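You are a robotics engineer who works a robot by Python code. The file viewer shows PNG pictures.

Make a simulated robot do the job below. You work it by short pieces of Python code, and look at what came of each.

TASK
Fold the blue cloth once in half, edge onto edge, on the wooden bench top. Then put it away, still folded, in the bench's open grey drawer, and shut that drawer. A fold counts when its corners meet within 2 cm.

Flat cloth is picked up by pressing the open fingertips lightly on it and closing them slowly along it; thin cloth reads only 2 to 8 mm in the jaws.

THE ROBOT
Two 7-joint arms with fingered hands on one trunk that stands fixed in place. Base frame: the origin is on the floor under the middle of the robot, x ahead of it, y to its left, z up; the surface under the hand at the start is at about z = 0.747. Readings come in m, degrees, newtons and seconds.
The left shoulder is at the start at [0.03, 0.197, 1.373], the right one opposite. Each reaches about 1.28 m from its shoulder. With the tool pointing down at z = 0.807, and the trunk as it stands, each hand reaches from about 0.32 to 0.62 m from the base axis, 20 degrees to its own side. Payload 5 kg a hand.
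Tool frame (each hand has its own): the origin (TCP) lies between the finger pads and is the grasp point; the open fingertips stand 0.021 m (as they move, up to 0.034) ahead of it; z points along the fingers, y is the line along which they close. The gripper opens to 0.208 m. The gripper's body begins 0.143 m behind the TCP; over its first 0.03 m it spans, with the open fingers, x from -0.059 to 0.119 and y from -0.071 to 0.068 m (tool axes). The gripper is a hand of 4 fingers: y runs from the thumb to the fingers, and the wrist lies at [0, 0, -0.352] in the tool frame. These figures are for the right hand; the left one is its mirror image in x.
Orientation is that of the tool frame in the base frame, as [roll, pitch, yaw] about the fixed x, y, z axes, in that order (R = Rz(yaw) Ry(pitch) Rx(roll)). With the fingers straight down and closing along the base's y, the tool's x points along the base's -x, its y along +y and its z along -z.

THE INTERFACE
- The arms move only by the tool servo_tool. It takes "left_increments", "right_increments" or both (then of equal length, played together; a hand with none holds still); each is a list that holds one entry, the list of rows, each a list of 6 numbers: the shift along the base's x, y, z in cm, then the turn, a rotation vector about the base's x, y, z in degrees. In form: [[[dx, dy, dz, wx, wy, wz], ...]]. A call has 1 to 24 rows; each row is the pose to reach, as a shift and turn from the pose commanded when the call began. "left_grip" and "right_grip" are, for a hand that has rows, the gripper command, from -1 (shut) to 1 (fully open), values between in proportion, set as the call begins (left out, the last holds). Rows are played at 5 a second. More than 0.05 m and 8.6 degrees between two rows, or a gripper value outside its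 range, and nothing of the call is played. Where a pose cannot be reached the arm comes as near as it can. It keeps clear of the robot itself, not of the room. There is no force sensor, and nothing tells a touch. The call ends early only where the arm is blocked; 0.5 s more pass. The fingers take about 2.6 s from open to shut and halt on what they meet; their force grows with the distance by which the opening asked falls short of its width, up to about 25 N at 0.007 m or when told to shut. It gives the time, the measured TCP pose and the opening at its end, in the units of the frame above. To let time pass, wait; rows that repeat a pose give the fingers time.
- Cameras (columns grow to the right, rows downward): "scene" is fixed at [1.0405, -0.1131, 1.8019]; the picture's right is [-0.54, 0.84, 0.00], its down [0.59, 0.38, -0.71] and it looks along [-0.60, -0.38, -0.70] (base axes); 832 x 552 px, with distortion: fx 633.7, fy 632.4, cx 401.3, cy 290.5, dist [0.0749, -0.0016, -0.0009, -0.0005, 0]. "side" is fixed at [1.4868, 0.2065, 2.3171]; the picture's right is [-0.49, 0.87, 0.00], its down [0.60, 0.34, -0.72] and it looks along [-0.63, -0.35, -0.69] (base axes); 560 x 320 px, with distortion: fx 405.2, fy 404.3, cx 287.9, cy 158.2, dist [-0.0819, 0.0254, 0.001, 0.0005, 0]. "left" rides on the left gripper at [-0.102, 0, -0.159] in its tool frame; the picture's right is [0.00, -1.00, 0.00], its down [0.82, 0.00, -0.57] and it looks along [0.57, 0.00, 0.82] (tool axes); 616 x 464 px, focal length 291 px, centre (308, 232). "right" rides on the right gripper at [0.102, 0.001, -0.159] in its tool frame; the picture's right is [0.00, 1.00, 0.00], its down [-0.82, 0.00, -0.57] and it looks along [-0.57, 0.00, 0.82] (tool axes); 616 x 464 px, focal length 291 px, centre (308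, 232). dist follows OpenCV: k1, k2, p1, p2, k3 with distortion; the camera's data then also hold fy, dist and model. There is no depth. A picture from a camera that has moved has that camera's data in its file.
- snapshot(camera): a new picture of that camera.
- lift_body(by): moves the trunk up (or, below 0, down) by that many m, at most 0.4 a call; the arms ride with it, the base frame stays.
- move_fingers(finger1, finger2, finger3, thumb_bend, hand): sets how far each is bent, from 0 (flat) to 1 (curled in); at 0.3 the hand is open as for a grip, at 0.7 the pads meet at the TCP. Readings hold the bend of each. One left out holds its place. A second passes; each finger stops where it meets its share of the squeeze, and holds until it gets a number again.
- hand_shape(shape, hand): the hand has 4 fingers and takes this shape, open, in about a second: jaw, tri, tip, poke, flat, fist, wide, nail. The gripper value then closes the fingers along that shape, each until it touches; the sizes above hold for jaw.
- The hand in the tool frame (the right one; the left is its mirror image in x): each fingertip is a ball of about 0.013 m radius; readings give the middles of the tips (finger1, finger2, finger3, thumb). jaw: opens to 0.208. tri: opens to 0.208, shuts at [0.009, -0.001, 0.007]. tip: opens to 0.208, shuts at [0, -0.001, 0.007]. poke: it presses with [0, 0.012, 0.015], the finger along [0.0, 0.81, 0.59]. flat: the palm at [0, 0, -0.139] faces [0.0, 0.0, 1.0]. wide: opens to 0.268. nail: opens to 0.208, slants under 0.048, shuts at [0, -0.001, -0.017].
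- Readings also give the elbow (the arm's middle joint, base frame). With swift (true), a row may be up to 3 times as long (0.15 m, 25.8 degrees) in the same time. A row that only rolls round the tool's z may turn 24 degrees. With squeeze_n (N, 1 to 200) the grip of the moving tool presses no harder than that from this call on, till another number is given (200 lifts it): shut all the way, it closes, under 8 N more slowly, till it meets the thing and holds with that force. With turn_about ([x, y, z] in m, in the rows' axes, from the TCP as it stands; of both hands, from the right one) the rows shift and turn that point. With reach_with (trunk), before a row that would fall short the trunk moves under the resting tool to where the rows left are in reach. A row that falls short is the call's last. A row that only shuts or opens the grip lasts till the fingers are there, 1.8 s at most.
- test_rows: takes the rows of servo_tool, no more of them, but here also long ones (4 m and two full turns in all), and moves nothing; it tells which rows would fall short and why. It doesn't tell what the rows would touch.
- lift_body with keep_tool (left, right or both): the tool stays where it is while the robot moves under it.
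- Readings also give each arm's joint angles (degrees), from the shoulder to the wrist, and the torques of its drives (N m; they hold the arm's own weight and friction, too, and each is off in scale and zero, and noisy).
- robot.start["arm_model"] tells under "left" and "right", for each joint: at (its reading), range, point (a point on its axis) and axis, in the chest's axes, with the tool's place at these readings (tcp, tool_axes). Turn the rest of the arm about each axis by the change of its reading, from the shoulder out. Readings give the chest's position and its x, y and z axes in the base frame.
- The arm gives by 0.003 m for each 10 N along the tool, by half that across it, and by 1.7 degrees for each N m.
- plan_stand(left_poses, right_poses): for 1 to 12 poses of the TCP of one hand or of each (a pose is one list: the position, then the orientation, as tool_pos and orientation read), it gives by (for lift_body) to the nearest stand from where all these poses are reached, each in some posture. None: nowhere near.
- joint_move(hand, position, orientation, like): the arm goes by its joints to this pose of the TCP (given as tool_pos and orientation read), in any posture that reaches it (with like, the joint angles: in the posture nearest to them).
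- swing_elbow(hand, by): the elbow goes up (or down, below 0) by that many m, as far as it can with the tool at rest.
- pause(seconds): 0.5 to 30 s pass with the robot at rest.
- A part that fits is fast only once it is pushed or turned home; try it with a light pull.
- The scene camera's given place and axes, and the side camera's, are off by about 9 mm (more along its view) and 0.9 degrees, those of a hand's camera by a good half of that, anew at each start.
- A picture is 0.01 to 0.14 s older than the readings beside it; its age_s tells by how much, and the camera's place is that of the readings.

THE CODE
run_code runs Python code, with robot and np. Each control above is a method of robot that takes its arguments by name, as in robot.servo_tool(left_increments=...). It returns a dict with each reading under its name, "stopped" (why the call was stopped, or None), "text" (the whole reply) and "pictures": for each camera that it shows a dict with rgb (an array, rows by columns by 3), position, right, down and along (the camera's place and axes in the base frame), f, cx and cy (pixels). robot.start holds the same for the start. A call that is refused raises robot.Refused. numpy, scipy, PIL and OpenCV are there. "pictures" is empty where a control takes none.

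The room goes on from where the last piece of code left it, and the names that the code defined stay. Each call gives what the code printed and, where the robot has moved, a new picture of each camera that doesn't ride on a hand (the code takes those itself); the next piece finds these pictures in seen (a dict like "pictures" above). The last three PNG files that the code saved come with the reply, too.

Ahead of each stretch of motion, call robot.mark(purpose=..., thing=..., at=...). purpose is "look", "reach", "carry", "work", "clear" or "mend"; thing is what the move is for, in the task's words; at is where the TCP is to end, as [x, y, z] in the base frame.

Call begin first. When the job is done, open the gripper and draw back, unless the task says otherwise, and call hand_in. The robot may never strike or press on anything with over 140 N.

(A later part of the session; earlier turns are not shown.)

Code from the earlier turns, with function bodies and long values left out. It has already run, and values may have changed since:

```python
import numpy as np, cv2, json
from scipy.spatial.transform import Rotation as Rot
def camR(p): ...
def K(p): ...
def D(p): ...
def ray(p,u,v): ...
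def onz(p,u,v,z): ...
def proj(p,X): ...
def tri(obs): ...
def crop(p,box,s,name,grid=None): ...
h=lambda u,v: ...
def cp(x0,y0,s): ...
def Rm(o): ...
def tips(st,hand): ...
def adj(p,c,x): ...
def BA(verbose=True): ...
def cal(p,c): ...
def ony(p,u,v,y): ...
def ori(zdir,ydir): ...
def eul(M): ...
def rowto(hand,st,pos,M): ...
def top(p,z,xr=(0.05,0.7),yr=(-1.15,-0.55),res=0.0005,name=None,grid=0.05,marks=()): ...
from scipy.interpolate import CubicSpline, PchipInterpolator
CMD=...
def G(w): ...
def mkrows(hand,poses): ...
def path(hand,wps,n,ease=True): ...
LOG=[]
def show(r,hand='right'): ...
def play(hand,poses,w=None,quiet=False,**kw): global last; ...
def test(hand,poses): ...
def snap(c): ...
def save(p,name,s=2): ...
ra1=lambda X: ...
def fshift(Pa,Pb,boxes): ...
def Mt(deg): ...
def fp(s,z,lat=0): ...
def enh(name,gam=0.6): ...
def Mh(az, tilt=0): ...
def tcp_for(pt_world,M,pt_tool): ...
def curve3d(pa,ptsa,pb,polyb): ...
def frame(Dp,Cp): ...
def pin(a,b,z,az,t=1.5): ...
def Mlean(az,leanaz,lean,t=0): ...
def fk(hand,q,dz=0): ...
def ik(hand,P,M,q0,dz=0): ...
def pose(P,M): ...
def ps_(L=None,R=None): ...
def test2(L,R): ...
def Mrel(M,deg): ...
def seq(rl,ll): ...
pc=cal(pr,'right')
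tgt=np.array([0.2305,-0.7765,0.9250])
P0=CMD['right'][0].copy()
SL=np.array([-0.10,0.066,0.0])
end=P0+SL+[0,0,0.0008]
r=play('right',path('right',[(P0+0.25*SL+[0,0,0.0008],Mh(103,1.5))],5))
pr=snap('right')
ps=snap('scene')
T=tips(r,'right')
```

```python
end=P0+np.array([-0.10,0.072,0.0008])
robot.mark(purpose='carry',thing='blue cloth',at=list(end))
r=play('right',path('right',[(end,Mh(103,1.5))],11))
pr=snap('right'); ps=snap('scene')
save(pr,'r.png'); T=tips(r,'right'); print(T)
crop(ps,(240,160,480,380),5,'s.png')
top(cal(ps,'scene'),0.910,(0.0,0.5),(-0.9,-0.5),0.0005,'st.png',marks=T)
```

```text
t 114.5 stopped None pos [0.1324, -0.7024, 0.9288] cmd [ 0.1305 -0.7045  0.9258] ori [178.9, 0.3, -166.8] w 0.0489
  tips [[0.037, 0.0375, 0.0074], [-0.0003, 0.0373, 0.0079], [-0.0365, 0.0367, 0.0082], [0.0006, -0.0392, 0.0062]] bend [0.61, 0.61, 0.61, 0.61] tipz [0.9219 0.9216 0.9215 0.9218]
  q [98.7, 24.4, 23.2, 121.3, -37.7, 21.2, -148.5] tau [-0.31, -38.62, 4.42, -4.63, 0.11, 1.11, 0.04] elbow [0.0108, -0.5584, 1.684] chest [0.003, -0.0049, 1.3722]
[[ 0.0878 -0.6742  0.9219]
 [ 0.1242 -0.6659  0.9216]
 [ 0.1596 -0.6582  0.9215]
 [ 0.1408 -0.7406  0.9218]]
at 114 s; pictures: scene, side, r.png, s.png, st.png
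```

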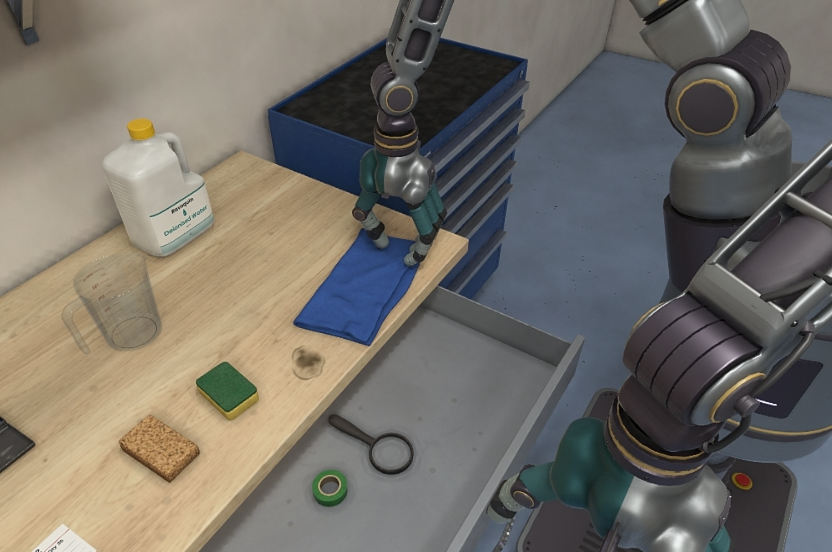

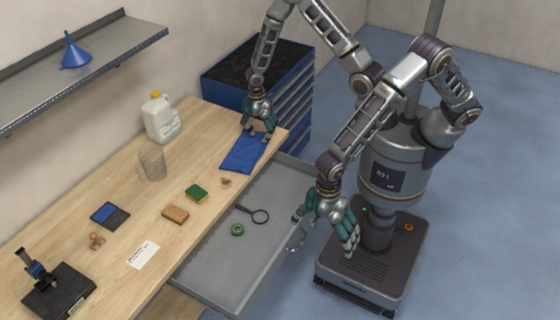

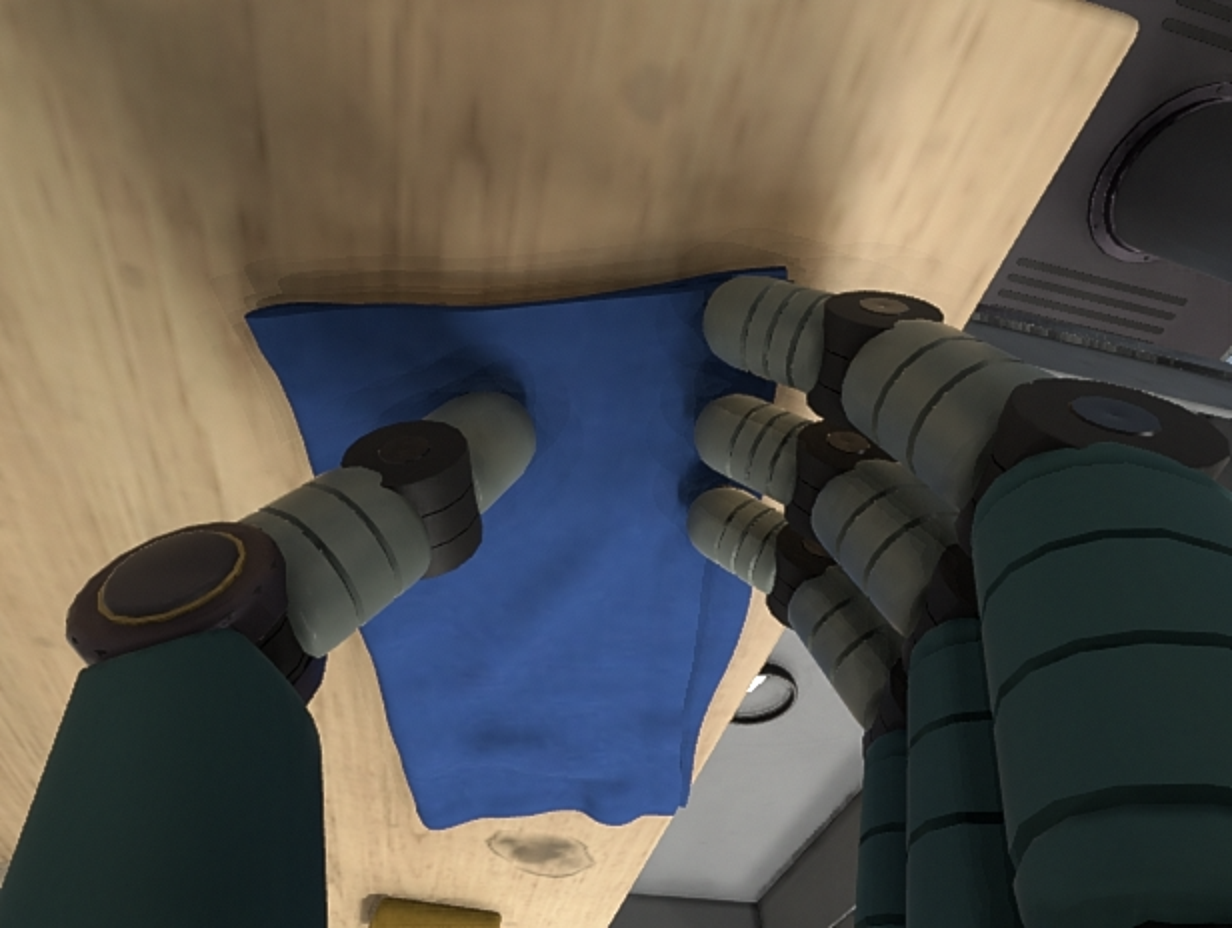

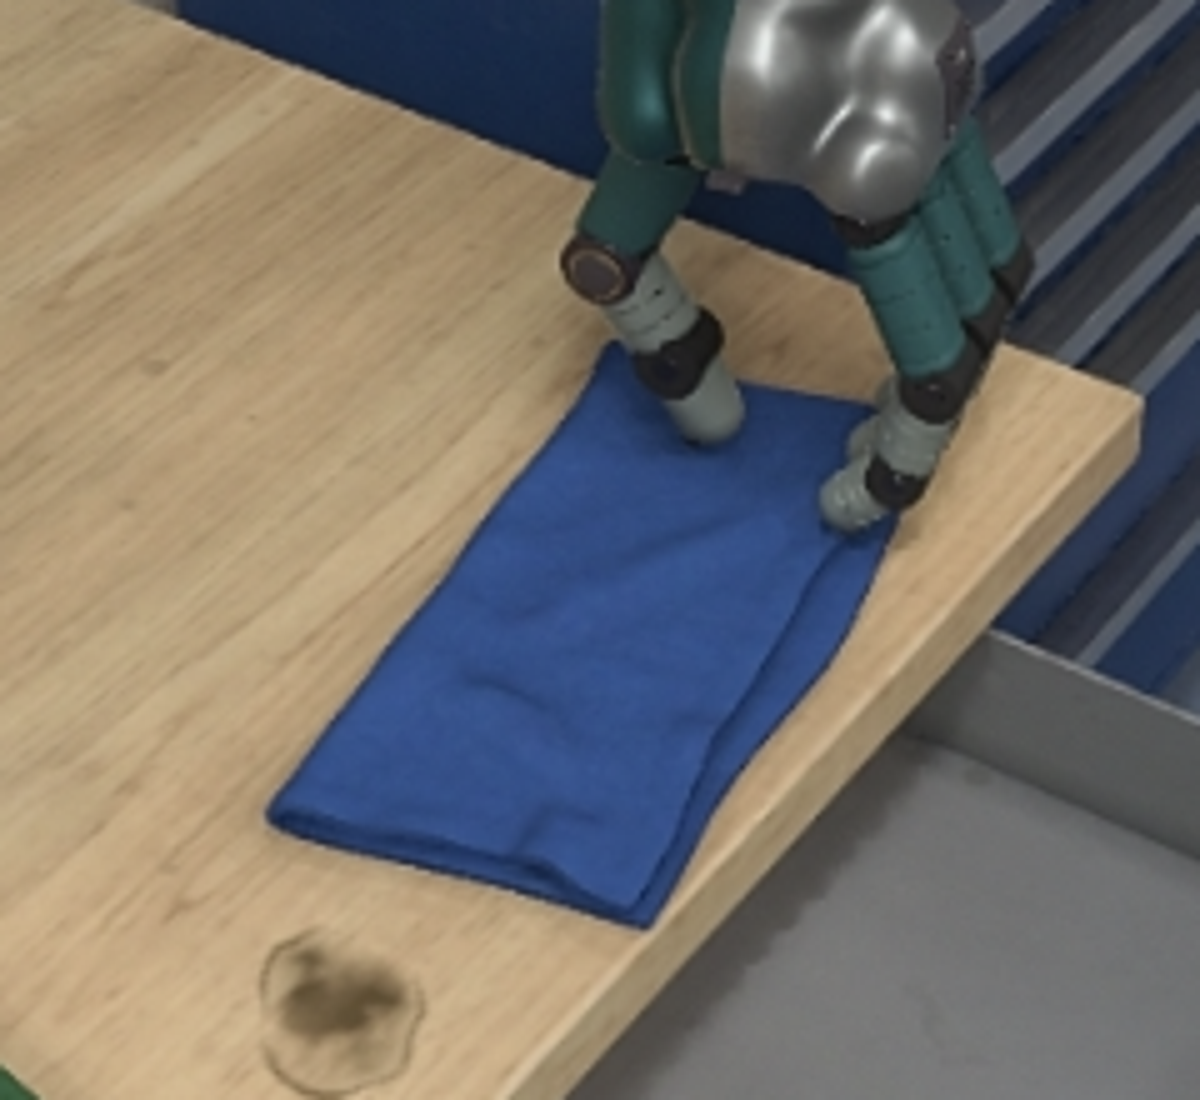

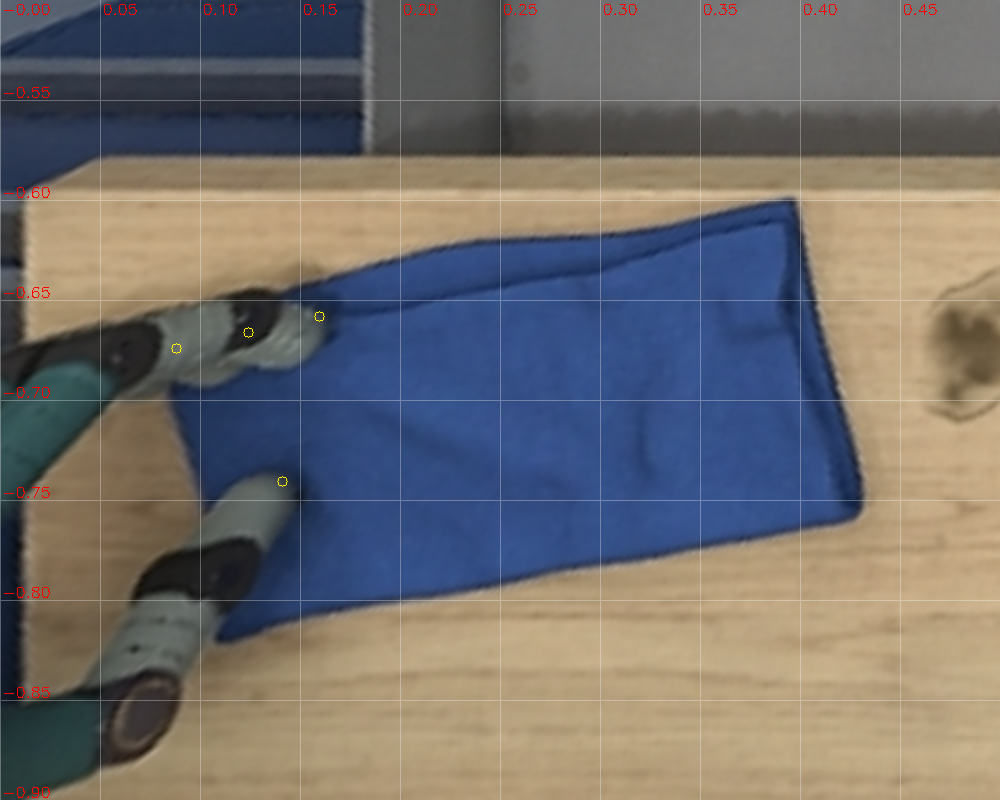

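```python
sc=cal(ps,'scene'); pc=cal(pr,'right'); s5=cp(240,160,5)
print('C',tri([(sc,*s5(648,926)),(pc,*h(686,806))]),'A',tri([(sc,*s5(634,906)),(pc,*h(675,815))]))
print([onz(sc,*s5(u,v),0.913) for u,v in [(634,906),(668,845),(695,790),(712,745)]])
Lp=np.array([0.3605,-0.662,0.928])
for t in (1.5,2.5,4):
    print(t,ik('left',Lp,Mh(-79,t),np.array([-71,90,-8,51,2,52,-9.])))
    test('left',[(np.array([0.55,-0.35,1.08]),Mh(10,0)),(Lp+[0.02,0.04,0.06],Mh(-79,t)),(Lp,Mh(-79,t))])
```

```text
C (array([ 0.3933, -0.6008,  0.9078]), [0.0004, 0.0004]) A (array([ 0.3924, -0.6082,  0.9139]), [0.0001, 0.0001])
[array([ 0.3918, -0.6086,  0.913 ]), array([ 0.3588, -0.6159,  0.913 ]), array([ 0.3287, -0.6239,  0.913 ]), array([ 0.3044, -0.6324,  0.913 ])]
1.5 (array([-68.7706, 101.8753,  -8.2424,  26.3738,   1.4427,  69.0068, -10.5383]), np.float64(0.00574641861245784))
every row is in reach
left fingertips at the last pose, as now bent (base frame): [[0.345, -0.784, 0.924], [0.381, -0.777, 0.924], [0.417, -0.77, 0.924], [0.336, -0.544, 0.92]]
2.5 (array([-68.9905,  99.6599,  -8.0744,  31.1201,   1.5215,  65.5032, -10.7157]), np.float64(0.00359941299245899))
every row is in reach
left fingertips at the last pose, as now bent (base frame): [[0.345, -0.784, 0.926], [0.381, -0.777, 0.926], [0.417, -0.77, 0.926], [0.336, -0.544, 0.917]]
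4 (array([-69.1819,  97.1013,  -7.8418,  36.6558,   1.6278,  61.0564, -10.9763]), np.float64(0.0020414885492804563))
every row is in reach
left fingertips at the last pose, as now bent (base frame): [[0.345, -0.784, 0.929], [0.381, -0.777, 0.929], [0.417, -0.77, 0.929], [0.336, -0.545, 0.914]]
at 114 s; pictures: scene, side
```

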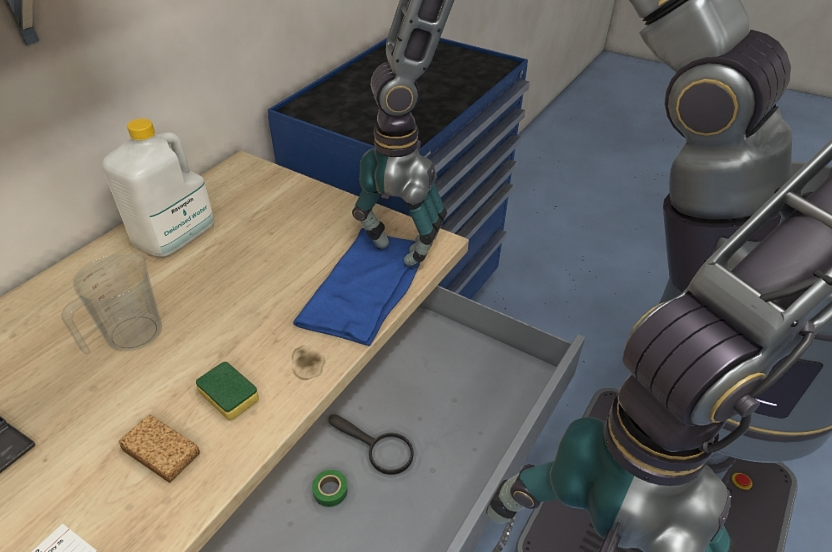

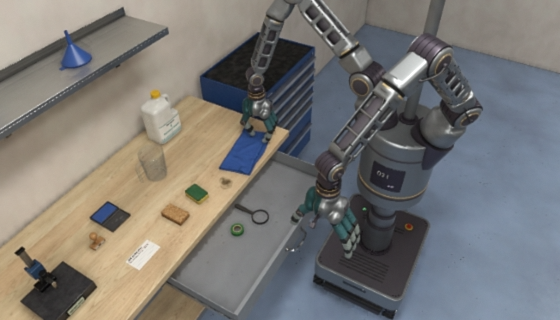

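```python
def path2(hand,wps,n,k=0.35):
    p0,M0=CMD[hand]
    V=np.array([np.r_[p0,0,0,0]]+[np.r_[p,Rot.from_matrix(M@M0.T).as_rotvec()] for p,M in wps])
    d=np.maximum(np.linalg.norm(np.diff(V[:,:3],axis=0),axis=1),np.linalg.norm(np.diff(V[:,3:],axis=0),axis=1)*0.3)+1e-6
    s=np.r_[0,np.cumsum(d)];s/=s[-1]
    f=PchipInterpolator(s,V) if len(V)>2 else (lambda t:V[0]+np.outer(t,V[1]-V[0]))
    t=np.arange(1,n+1)/n; t=(1-k)*t+k*(3*t*t-2*t**3)
    return [(v[:3],Rot.from_rotvec(v[3:]).as_matrix()@M0) for v in f(t)]
pre=np.array([0.3615,-0.660,0.965])
poses=path2('left',[(np.array([0.44,-0.50,1.04]),Mh(-35,2)),(pre,Mh(-79,2))],24,k=0.3)
rows=np.array(mkrows('left',poses)); print(np.round(np.linalg.norm(np.diff(np.r_[[np.zeros(6)],rows],axis=0)[:,:3],axis=1),1)); print(np.round(np.linalg.norm(np.diff(np.r_[[np.zeros(6)],rows],axis=0)[:,3:],axis=1),1))
t=robot.test_rows(left_increments=[mkrows('left',poses)])['text']; print(t)
if 'every row is in reach' in t:
    robot.mark(purpose='reach',thing='blue cloth',at=[0.3605,-0.662,0.928])
    r=play('left',poses,w=0.049,squeeze_n=18); show(r,'right')
    pl=snap('left'); pr=snap('right'); ps=snap('scene')
    save(pl,'l.png'); T=tips(r,'left'); print(T)
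    top(pl,0.912,(0.1,0.5),(-0.85,-0.55),0.0004,'lt.png',marks=T)
    save(pr,'r.png')
```

```text
[1.7 1.9 2.1 2.2 2.4 2.5 2.6 2.7 2.8 2.9 3.  3.  3.  3.1 3.  3.  3.  3.  3.  3.  2.9 2.8 2.6 2.4]
[5.2 5.7 6.1 6.5 6.9 7.2 7.4 7.7 7.8 8.  8.  8.1 8.1 8.  8.  7.8 7.7 7.4 7.2 6.9 6.5 6.1 5.7 5.2]
every row is in reach
left fingertips at the last pose, as now bent (base frame): [[0.346, -0.782, 0.962], [0.382, -0.775, 0.962], [0.418, -0.768, 0.962], [0.337, -0.542, 0.956]]
t 120.5 stopped None pos [0.3591, -0.6593, 0.9636] cmd [ 0.3615 -0.66    0.965 ] ori [178.0, 0.0, 10.9] w 0.0502
  tips [[-0.0373, 0.0364, 0.0094], [-0.0002, 0.0372, 0.0079], [0.0374, 0.0368, 0.0081], [0.0001, -0.0399, 0.0056]] bend [0.61, 0.61, 0.61, 0.6] tipz [0.9555 0.957  0.9568 0.9566]
  q [-59.5, 95.7, 23.8, 37.0, -35.6, 68.6, 0.8] tau [-4.86, -56.36, 5.95, -17.73, -0.16, -0.18, 0.33] elbow [0.2538, -0.2197, 1.4354] chest [0.0021, -0.0063, 1.3714]
t 120.5 stopped None pos [0.1301, -0.7025, 0.9289] cmd [ 0.1305 -0.7045  0.9258] ori [178.6, 0.2, -166.9] w 0.044
  tips [[0.0367, 0.0332, 0.0081], [0.0004, 0.035, 0.0082], [-0.0371, 0.0344, 0.0092], [-0.0002, -0.0376, 0.0053]] bend [0.62, 0.62, 0.62, 0.61] tipz [0.9215 0.9216 0.9207 0.9227]
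  q [98.4, 24.1, 23.1, 121.5, -37.7, 21.4, -148.3] tau [-0.36, -39.08, 5.83, -5.91, 0.2, 0.48, 0.04] elbow [0.015, -0.5594, 1.6887] chest [0.0021, -0.0063, 1.3714]
[[ 0.3294 -0.7024  0.9555]
 [ 0.366  -0.6961  0.957 ]
 [ 0.4028 -0.6886  0.9568]
 [ 0.3517 -0.6203  0.9566]]
at 121 s; pictures: scene, side, l.png, lt.png, r.png
```

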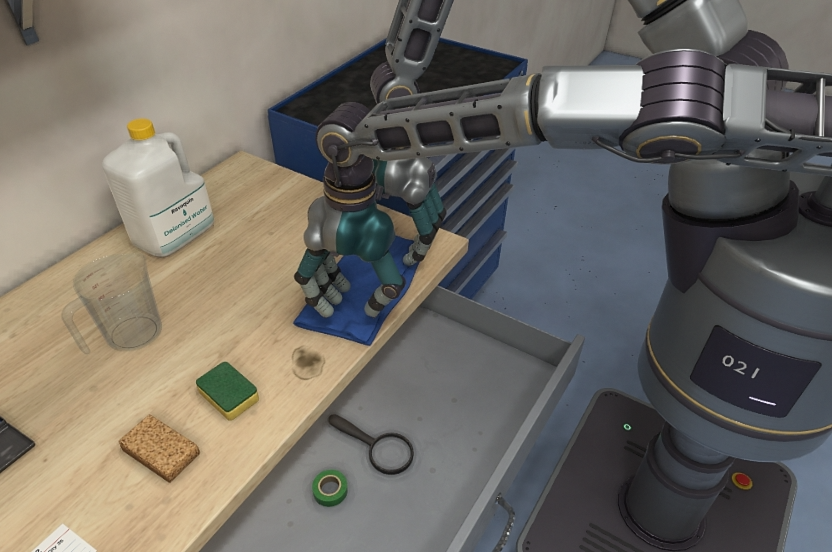

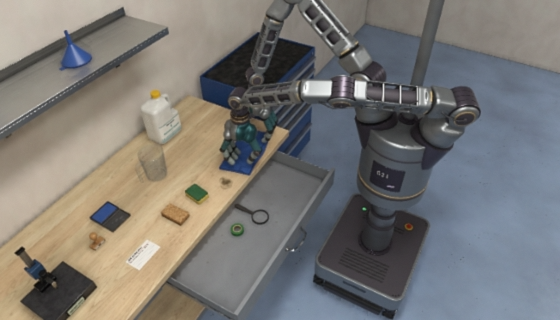

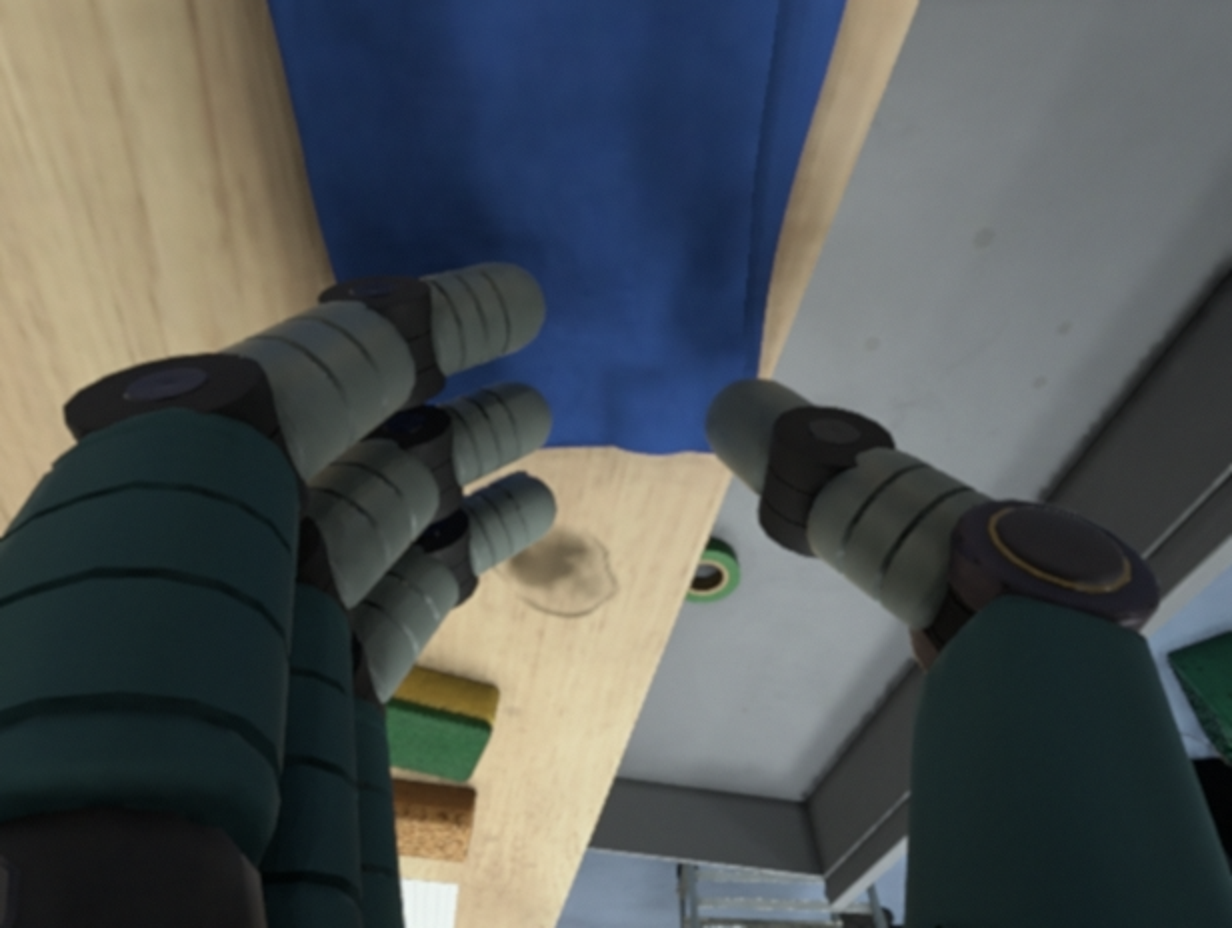

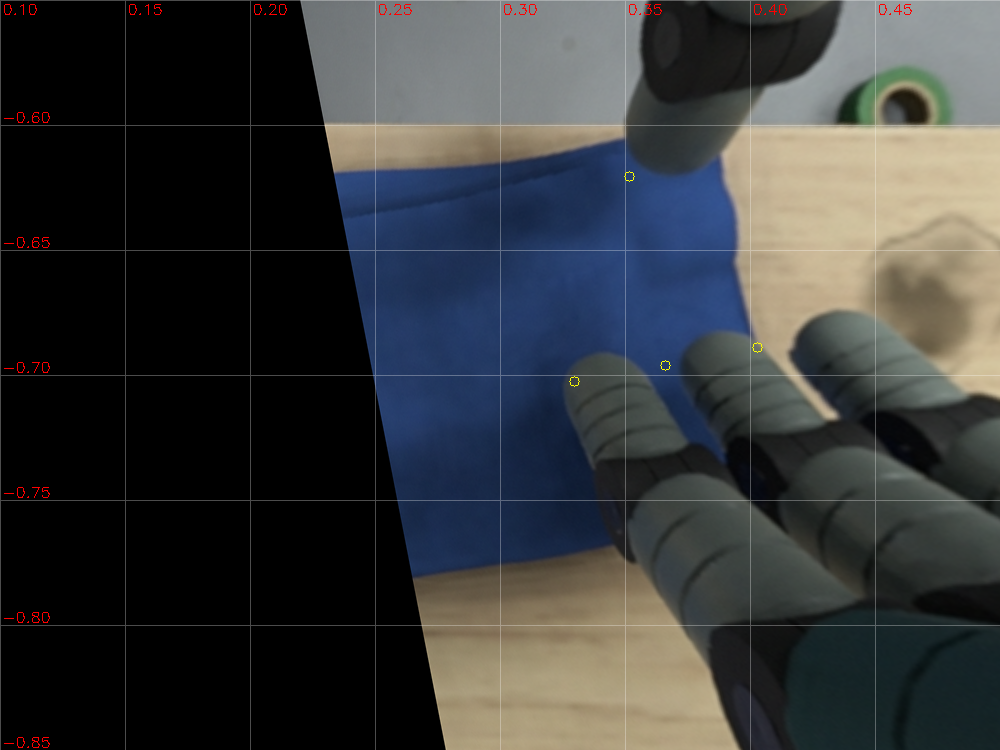

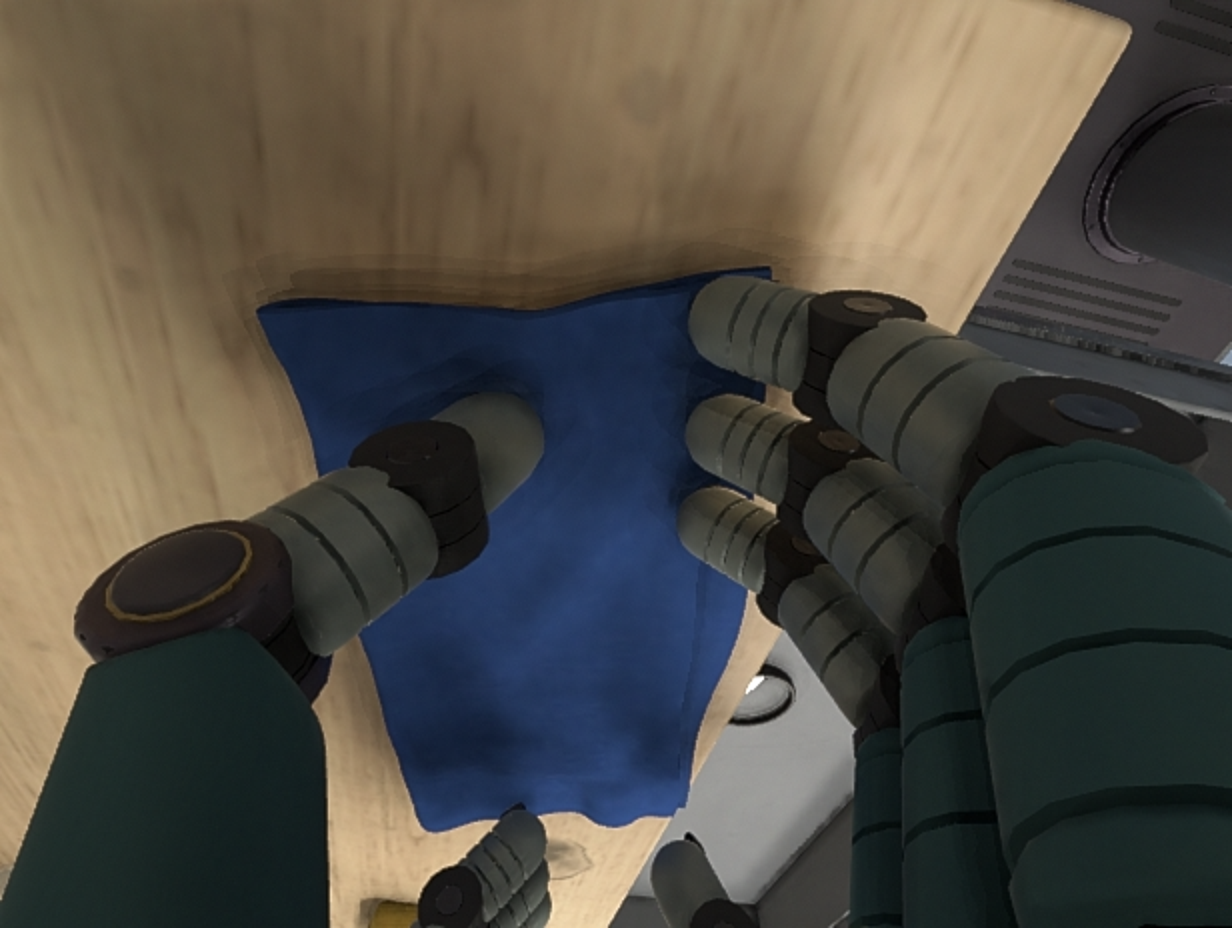

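```python
tgt=np.array([0.3615,-0.6622,0.9283])
robot.mark(purpose='reach',thing='blue cloth',at=list(tgt))
r=play('left',path('left',[(tgt+[0,0,0.01],Mh(-79,1.8)),(tgt,Mh(-79,1.8))],6)); show(r,'right')
pl=snap('left'); pr=snap('right'); ps=snap('scene')
save(pl,'l.png'); T=tips(r,'left'); print(T); save(pr,'r.png'); crop(ps,(240,160,480,380),5,'s.png')
```

```text
t 122.0 stopped None pos [0.3595, -0.662, 0.93] cmd [ 0.3615 -0.6622  0.9283] ori [178.2, 0.1, 10.8] w 0.0502
  tips [[-0.0367, 0.0368, 0.0085], [-0.0002, 0.0372, 0.0079], [0.0374, 0.0368, 0.0081], [0.0001, -0.0399, 0.0056]] bend [0.61, 0.61, 0.61, 0.6] tipz [0.9227 0.9233 0.923  0.9231]
  q [-60.1, 99.8, 23.5, 32.6, -35.3, 68.4, -0.5] tau [-5.46, -55.47, 4.56, -17.35, -0.36, -0.54, 0.24] elbow [0.2469, -0.2292, 1.399] chest [0.002, -0.0062, 1.3714]
t 122.0 stopped None pos [0.13, -0.7022, 0.929] cmd [ 0.1305 -0.7045  0.9258] ori [178.7, 0.1, -166.7] w 0.0443
  tips [[0.0367, 0.0332, 0.0081], [-0.0007, 0.0338, 0.0075], [-0.0369, 0.0342, 0.0082], [0.0001, -0.0386, 0.0049]] bend [0.62, 0.62, 0.62, 0.61] tipz [0.9216 0.9223 0.9216 0.9232]
  q [98.4, 24.1, 23.0, 121.6, -37.8, 21.4, -148.3] tau [-1.08, -38.39, 5.29, -6.41, 0.01, 0.51, 0.07] elbow [0.015, -0.5594, 1.6887] chest [0.002, -0.0062, 1.3714]
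[[ 0.3304 -0.7053  0.9227]
 [ 0.3663 -0.6988  0.9233]
 [ 0.4032 -0.6914  0.923 ]
 [ 0.3521 -0.623   0.9231]]
at 122 s; pictures: scene, side, l.png, r.png, s.png
```

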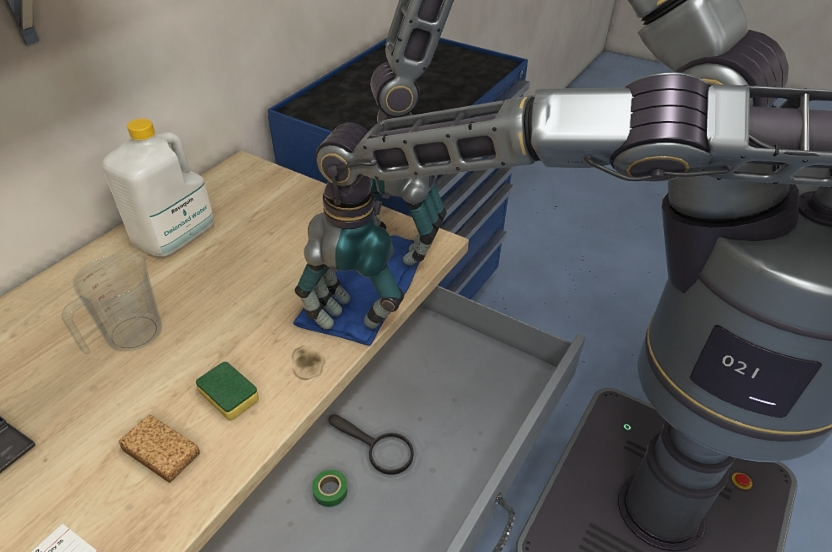

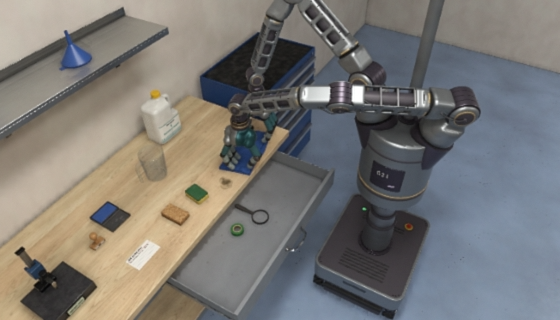

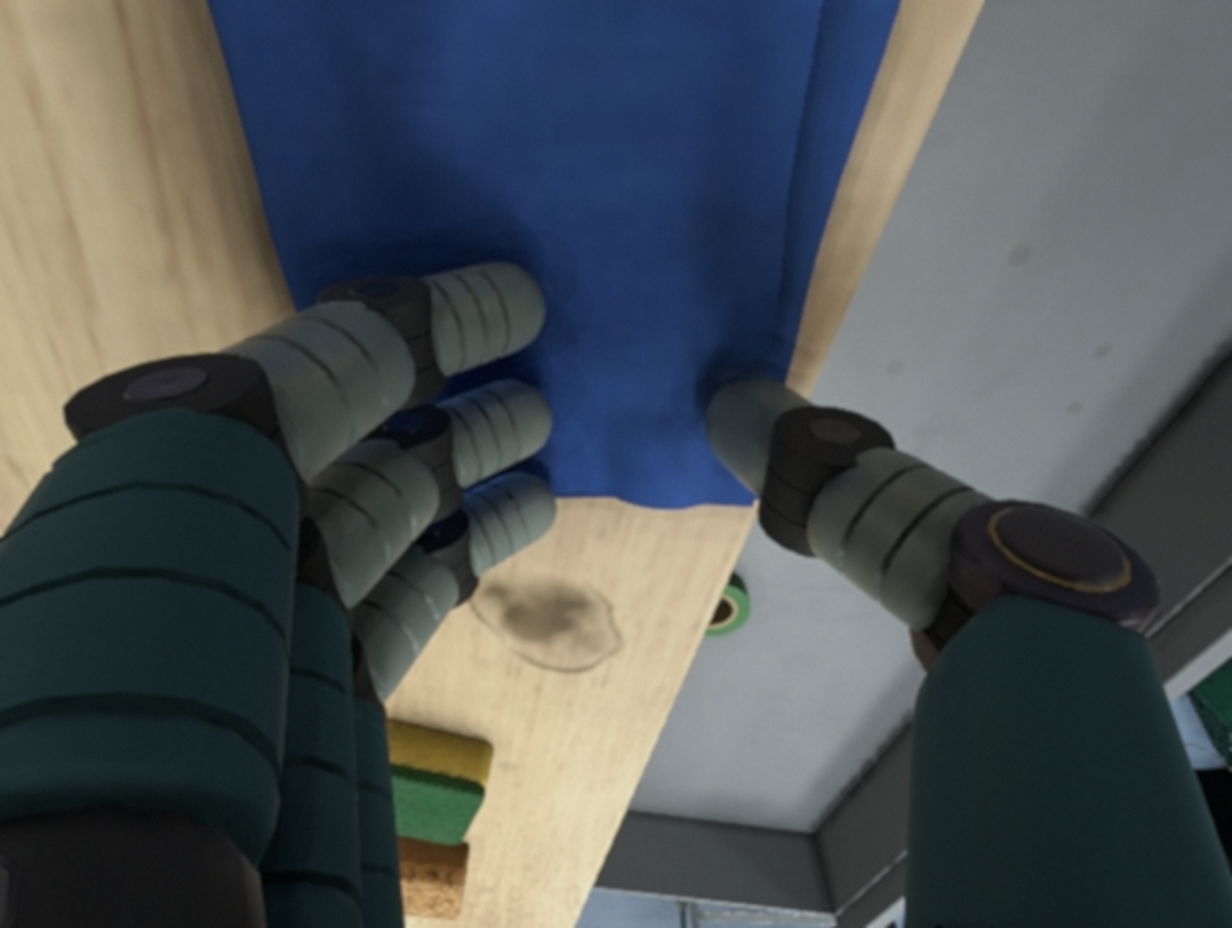

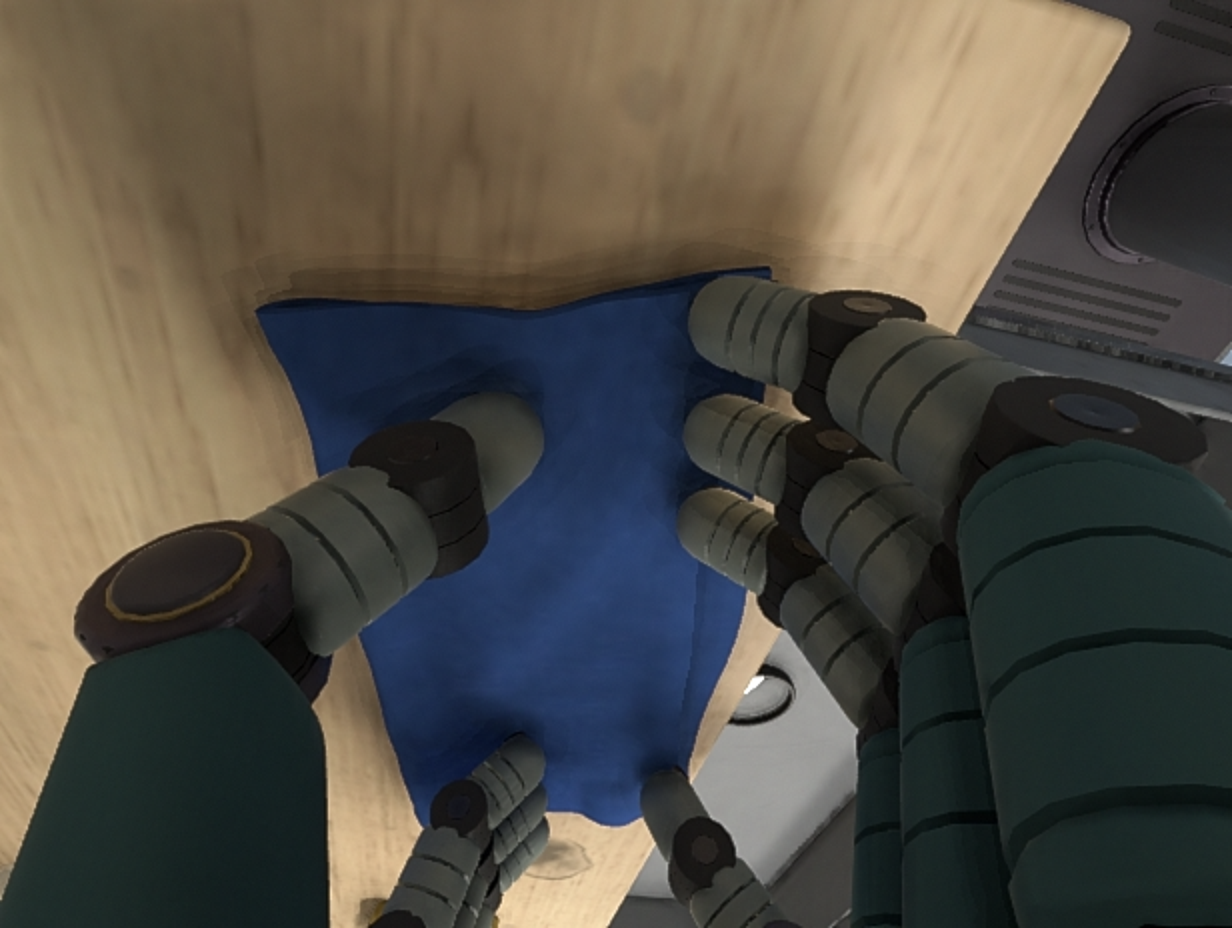

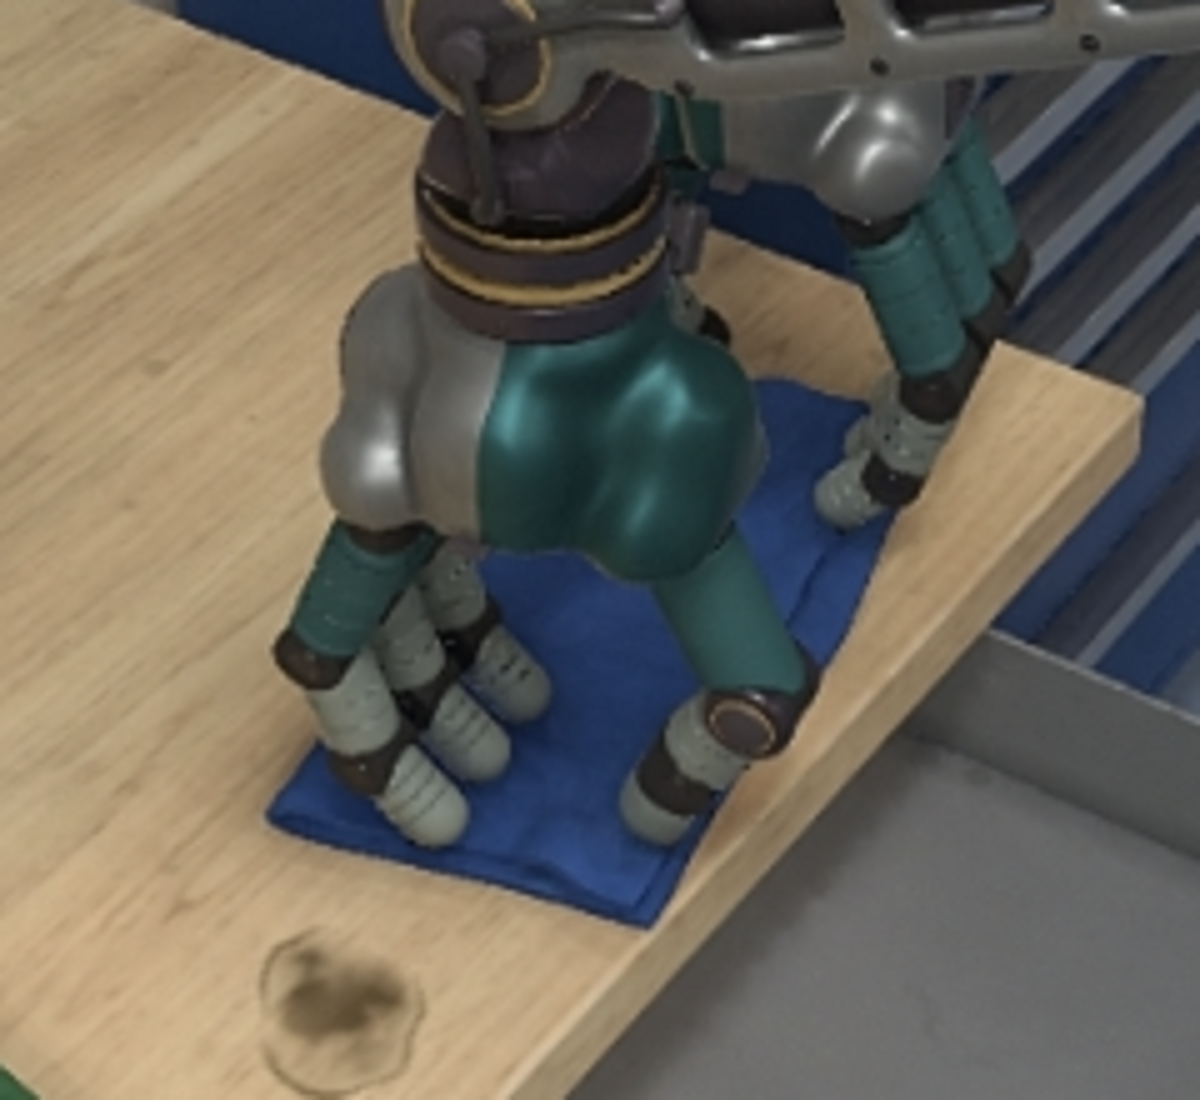

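```python
def play2(L,R,wl=None,wr=None,**kw):
    global last
    a=dict(left_increments=[mkrows('left',L)],right_increments=[mkrows('right',R)])
    if wl is not None: a['left_grip']=G(wl)
    if wr is not None: a['right_grip']=G(wr)
    r=robot.servo_tool(**a,**kw); last=r; LOG.append(r)
    CMD['left']=[np.array(L[-1][0],float),L[-1][1]]; CMD['right']=[np.array(R[-1][0],float),R[-1][1]]
    show(r,'left'); show(r,'right')
    if r['stopped']: print(r['text'])
    return r
robot.mark(purpose='reach',thing='blue cloth',at=list(CMD['left'][0]-[0,0,0.002]))
r=play2([(CMD['left'][0]-[0,0,0.002],CMD['left'][1])],[(CMD['right'][0]-[0,0,0.0008],CMD['right'][1])])
```

```text
t 122.7 stopped None pos [0.3594, -0.6621, 0.9299] cmd [ 0.3615 -0.6622  0.9263] ori [178.4, 0.2, 11.0] w 0.0491
  tips [[-0.0371, 0.0363, 0.0092], [-0.0002, 0.0372, 0.0079], [0.0374, 0.0368, 0.0081], [-0.0001, -0.0402, 0.0054]] bend [0.61, 0.61, 0.61, 0.6] tipz [0.9218 0.923  0.9227 0.9234]
  q [-60.2, 100.2, 23.6, 31.8, -35.2, 69.0, -0.7] tau [-5.42, -51.47, 4.07, -16.76, -0.34, -0.44, 0.42] elbow [0.2468, -0.231, 1.3958] chest [0.0019, -0.006, 1.3714]
t 122.7 stopped None pos [0.13, -0.7023, 0.9289] cmd [ 0.1305 -0.7045  0.925 ] ori [178.7, 0.1, -166.7] w 0.0443
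  tips [[0.0367, 0.0332, 0.0081], [-0.0007, 0.0338, 0.0075], [-0.0369, 0.0342, 0.0082], [0.0001, -0.0386, 0.0049]] bend [0.62, 0.62, 0.62, 0.61] tipz [0.9215 0.9222 0.9215 0.9231]
  q [98.4, 24.1, 23.0, 121.5, -37.7, 21.4, -148.3] tau [-0.35, -38.64, 5.64, -6.79, 0.1, 0.36, -0.04] elbow [0.0133, -0.5595, 1.6879] chest [0.0019, -0.006, 1.3714]
at 123 s; pictures: scene, side
```

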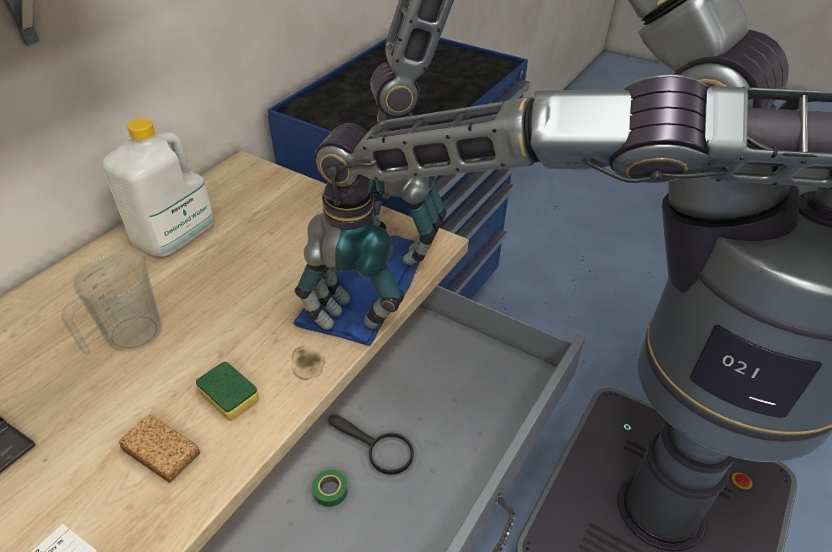

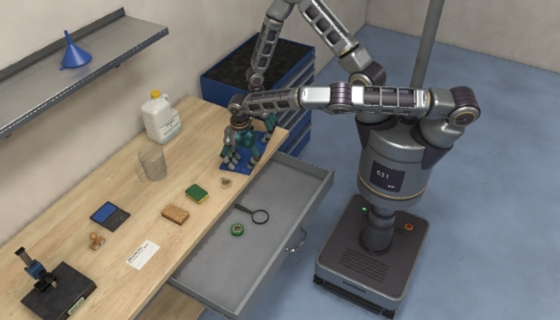

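```python
robot.mark(purpose='reach',thing='blue cloth',at=list(CMD['left'][0]))
L=[(CMD['left'][0]+[0,0,0.0005],CMD['left'][1])]*6; R=[(CMD['right'][0],CMD['right'][1])]*6
r=play2(L,R,wl=0.002,wr=0.002,squeeze_n=18)
pl=snap('left'); pr=snap('right'); ps=snap('scene')
save(pl,'l.png'); save(pr,'r.png'); crop(ps,(240,160,480,380),5,'s.png')
```

```text
t 124.6 stopped None pos [0.3594, -0.6628, 0.9299] cmd [ 0.3615 -0.6622  0.9268] ori [178.3, 0.1, 10.9] w 0.001
  tips [[-0.0373, 0.0112, 0.0084], [0.0006, 0.015, 0.0099], [0.0371, 0.0093, 0.0089], [0.0001, -0.0217, 0.0073]] bend [0.7, 0.69, 0.71, 0.68] tipz [0.9219 0.9204 0.9212 0.922 ]
  q [-60.2, 100.0, 23.6, 32.0, -35.2, 68.8, -0.7] tau [-4.69, -50.79, 3.84, -15.96, -0.42, 0.02, 0.34] elbow [0.2476, -0.2324, 1.3992] chest [0.0019, -0.006, 1.3714]
t 124.6 stopped None pos [0.1295, -0.7026, 0.9281] cmd [ 0.1305 -0.7045  0.925 ] ori [178.5, 0.2, -166.8] w 0.0152
  tips [[0.0373, 0.0128, 0.0057], [-0.0002, 0.019, 0.0067], [-0.0367, 0.0139, 0.0057], [0.0003, -0.0145, 0.0025]] bend [0.7, 0.68, 0.7, 0.68] tipz [0.9226 0.9219 0.9229 0.9252]
  q [98.5, 24.3, 23.1, 121.3, -37.6, 21.7, -148.4] tau [-0.09, -40.63, 5.27, -6.6, 0.05, 0.49, -0.03] elbow [0.0165, -0.5594, 1.6861] chest [0.0019, -0.006, 1.3714]
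at 125 s; pictures: scene, side, l.png, r.png, s.png
```

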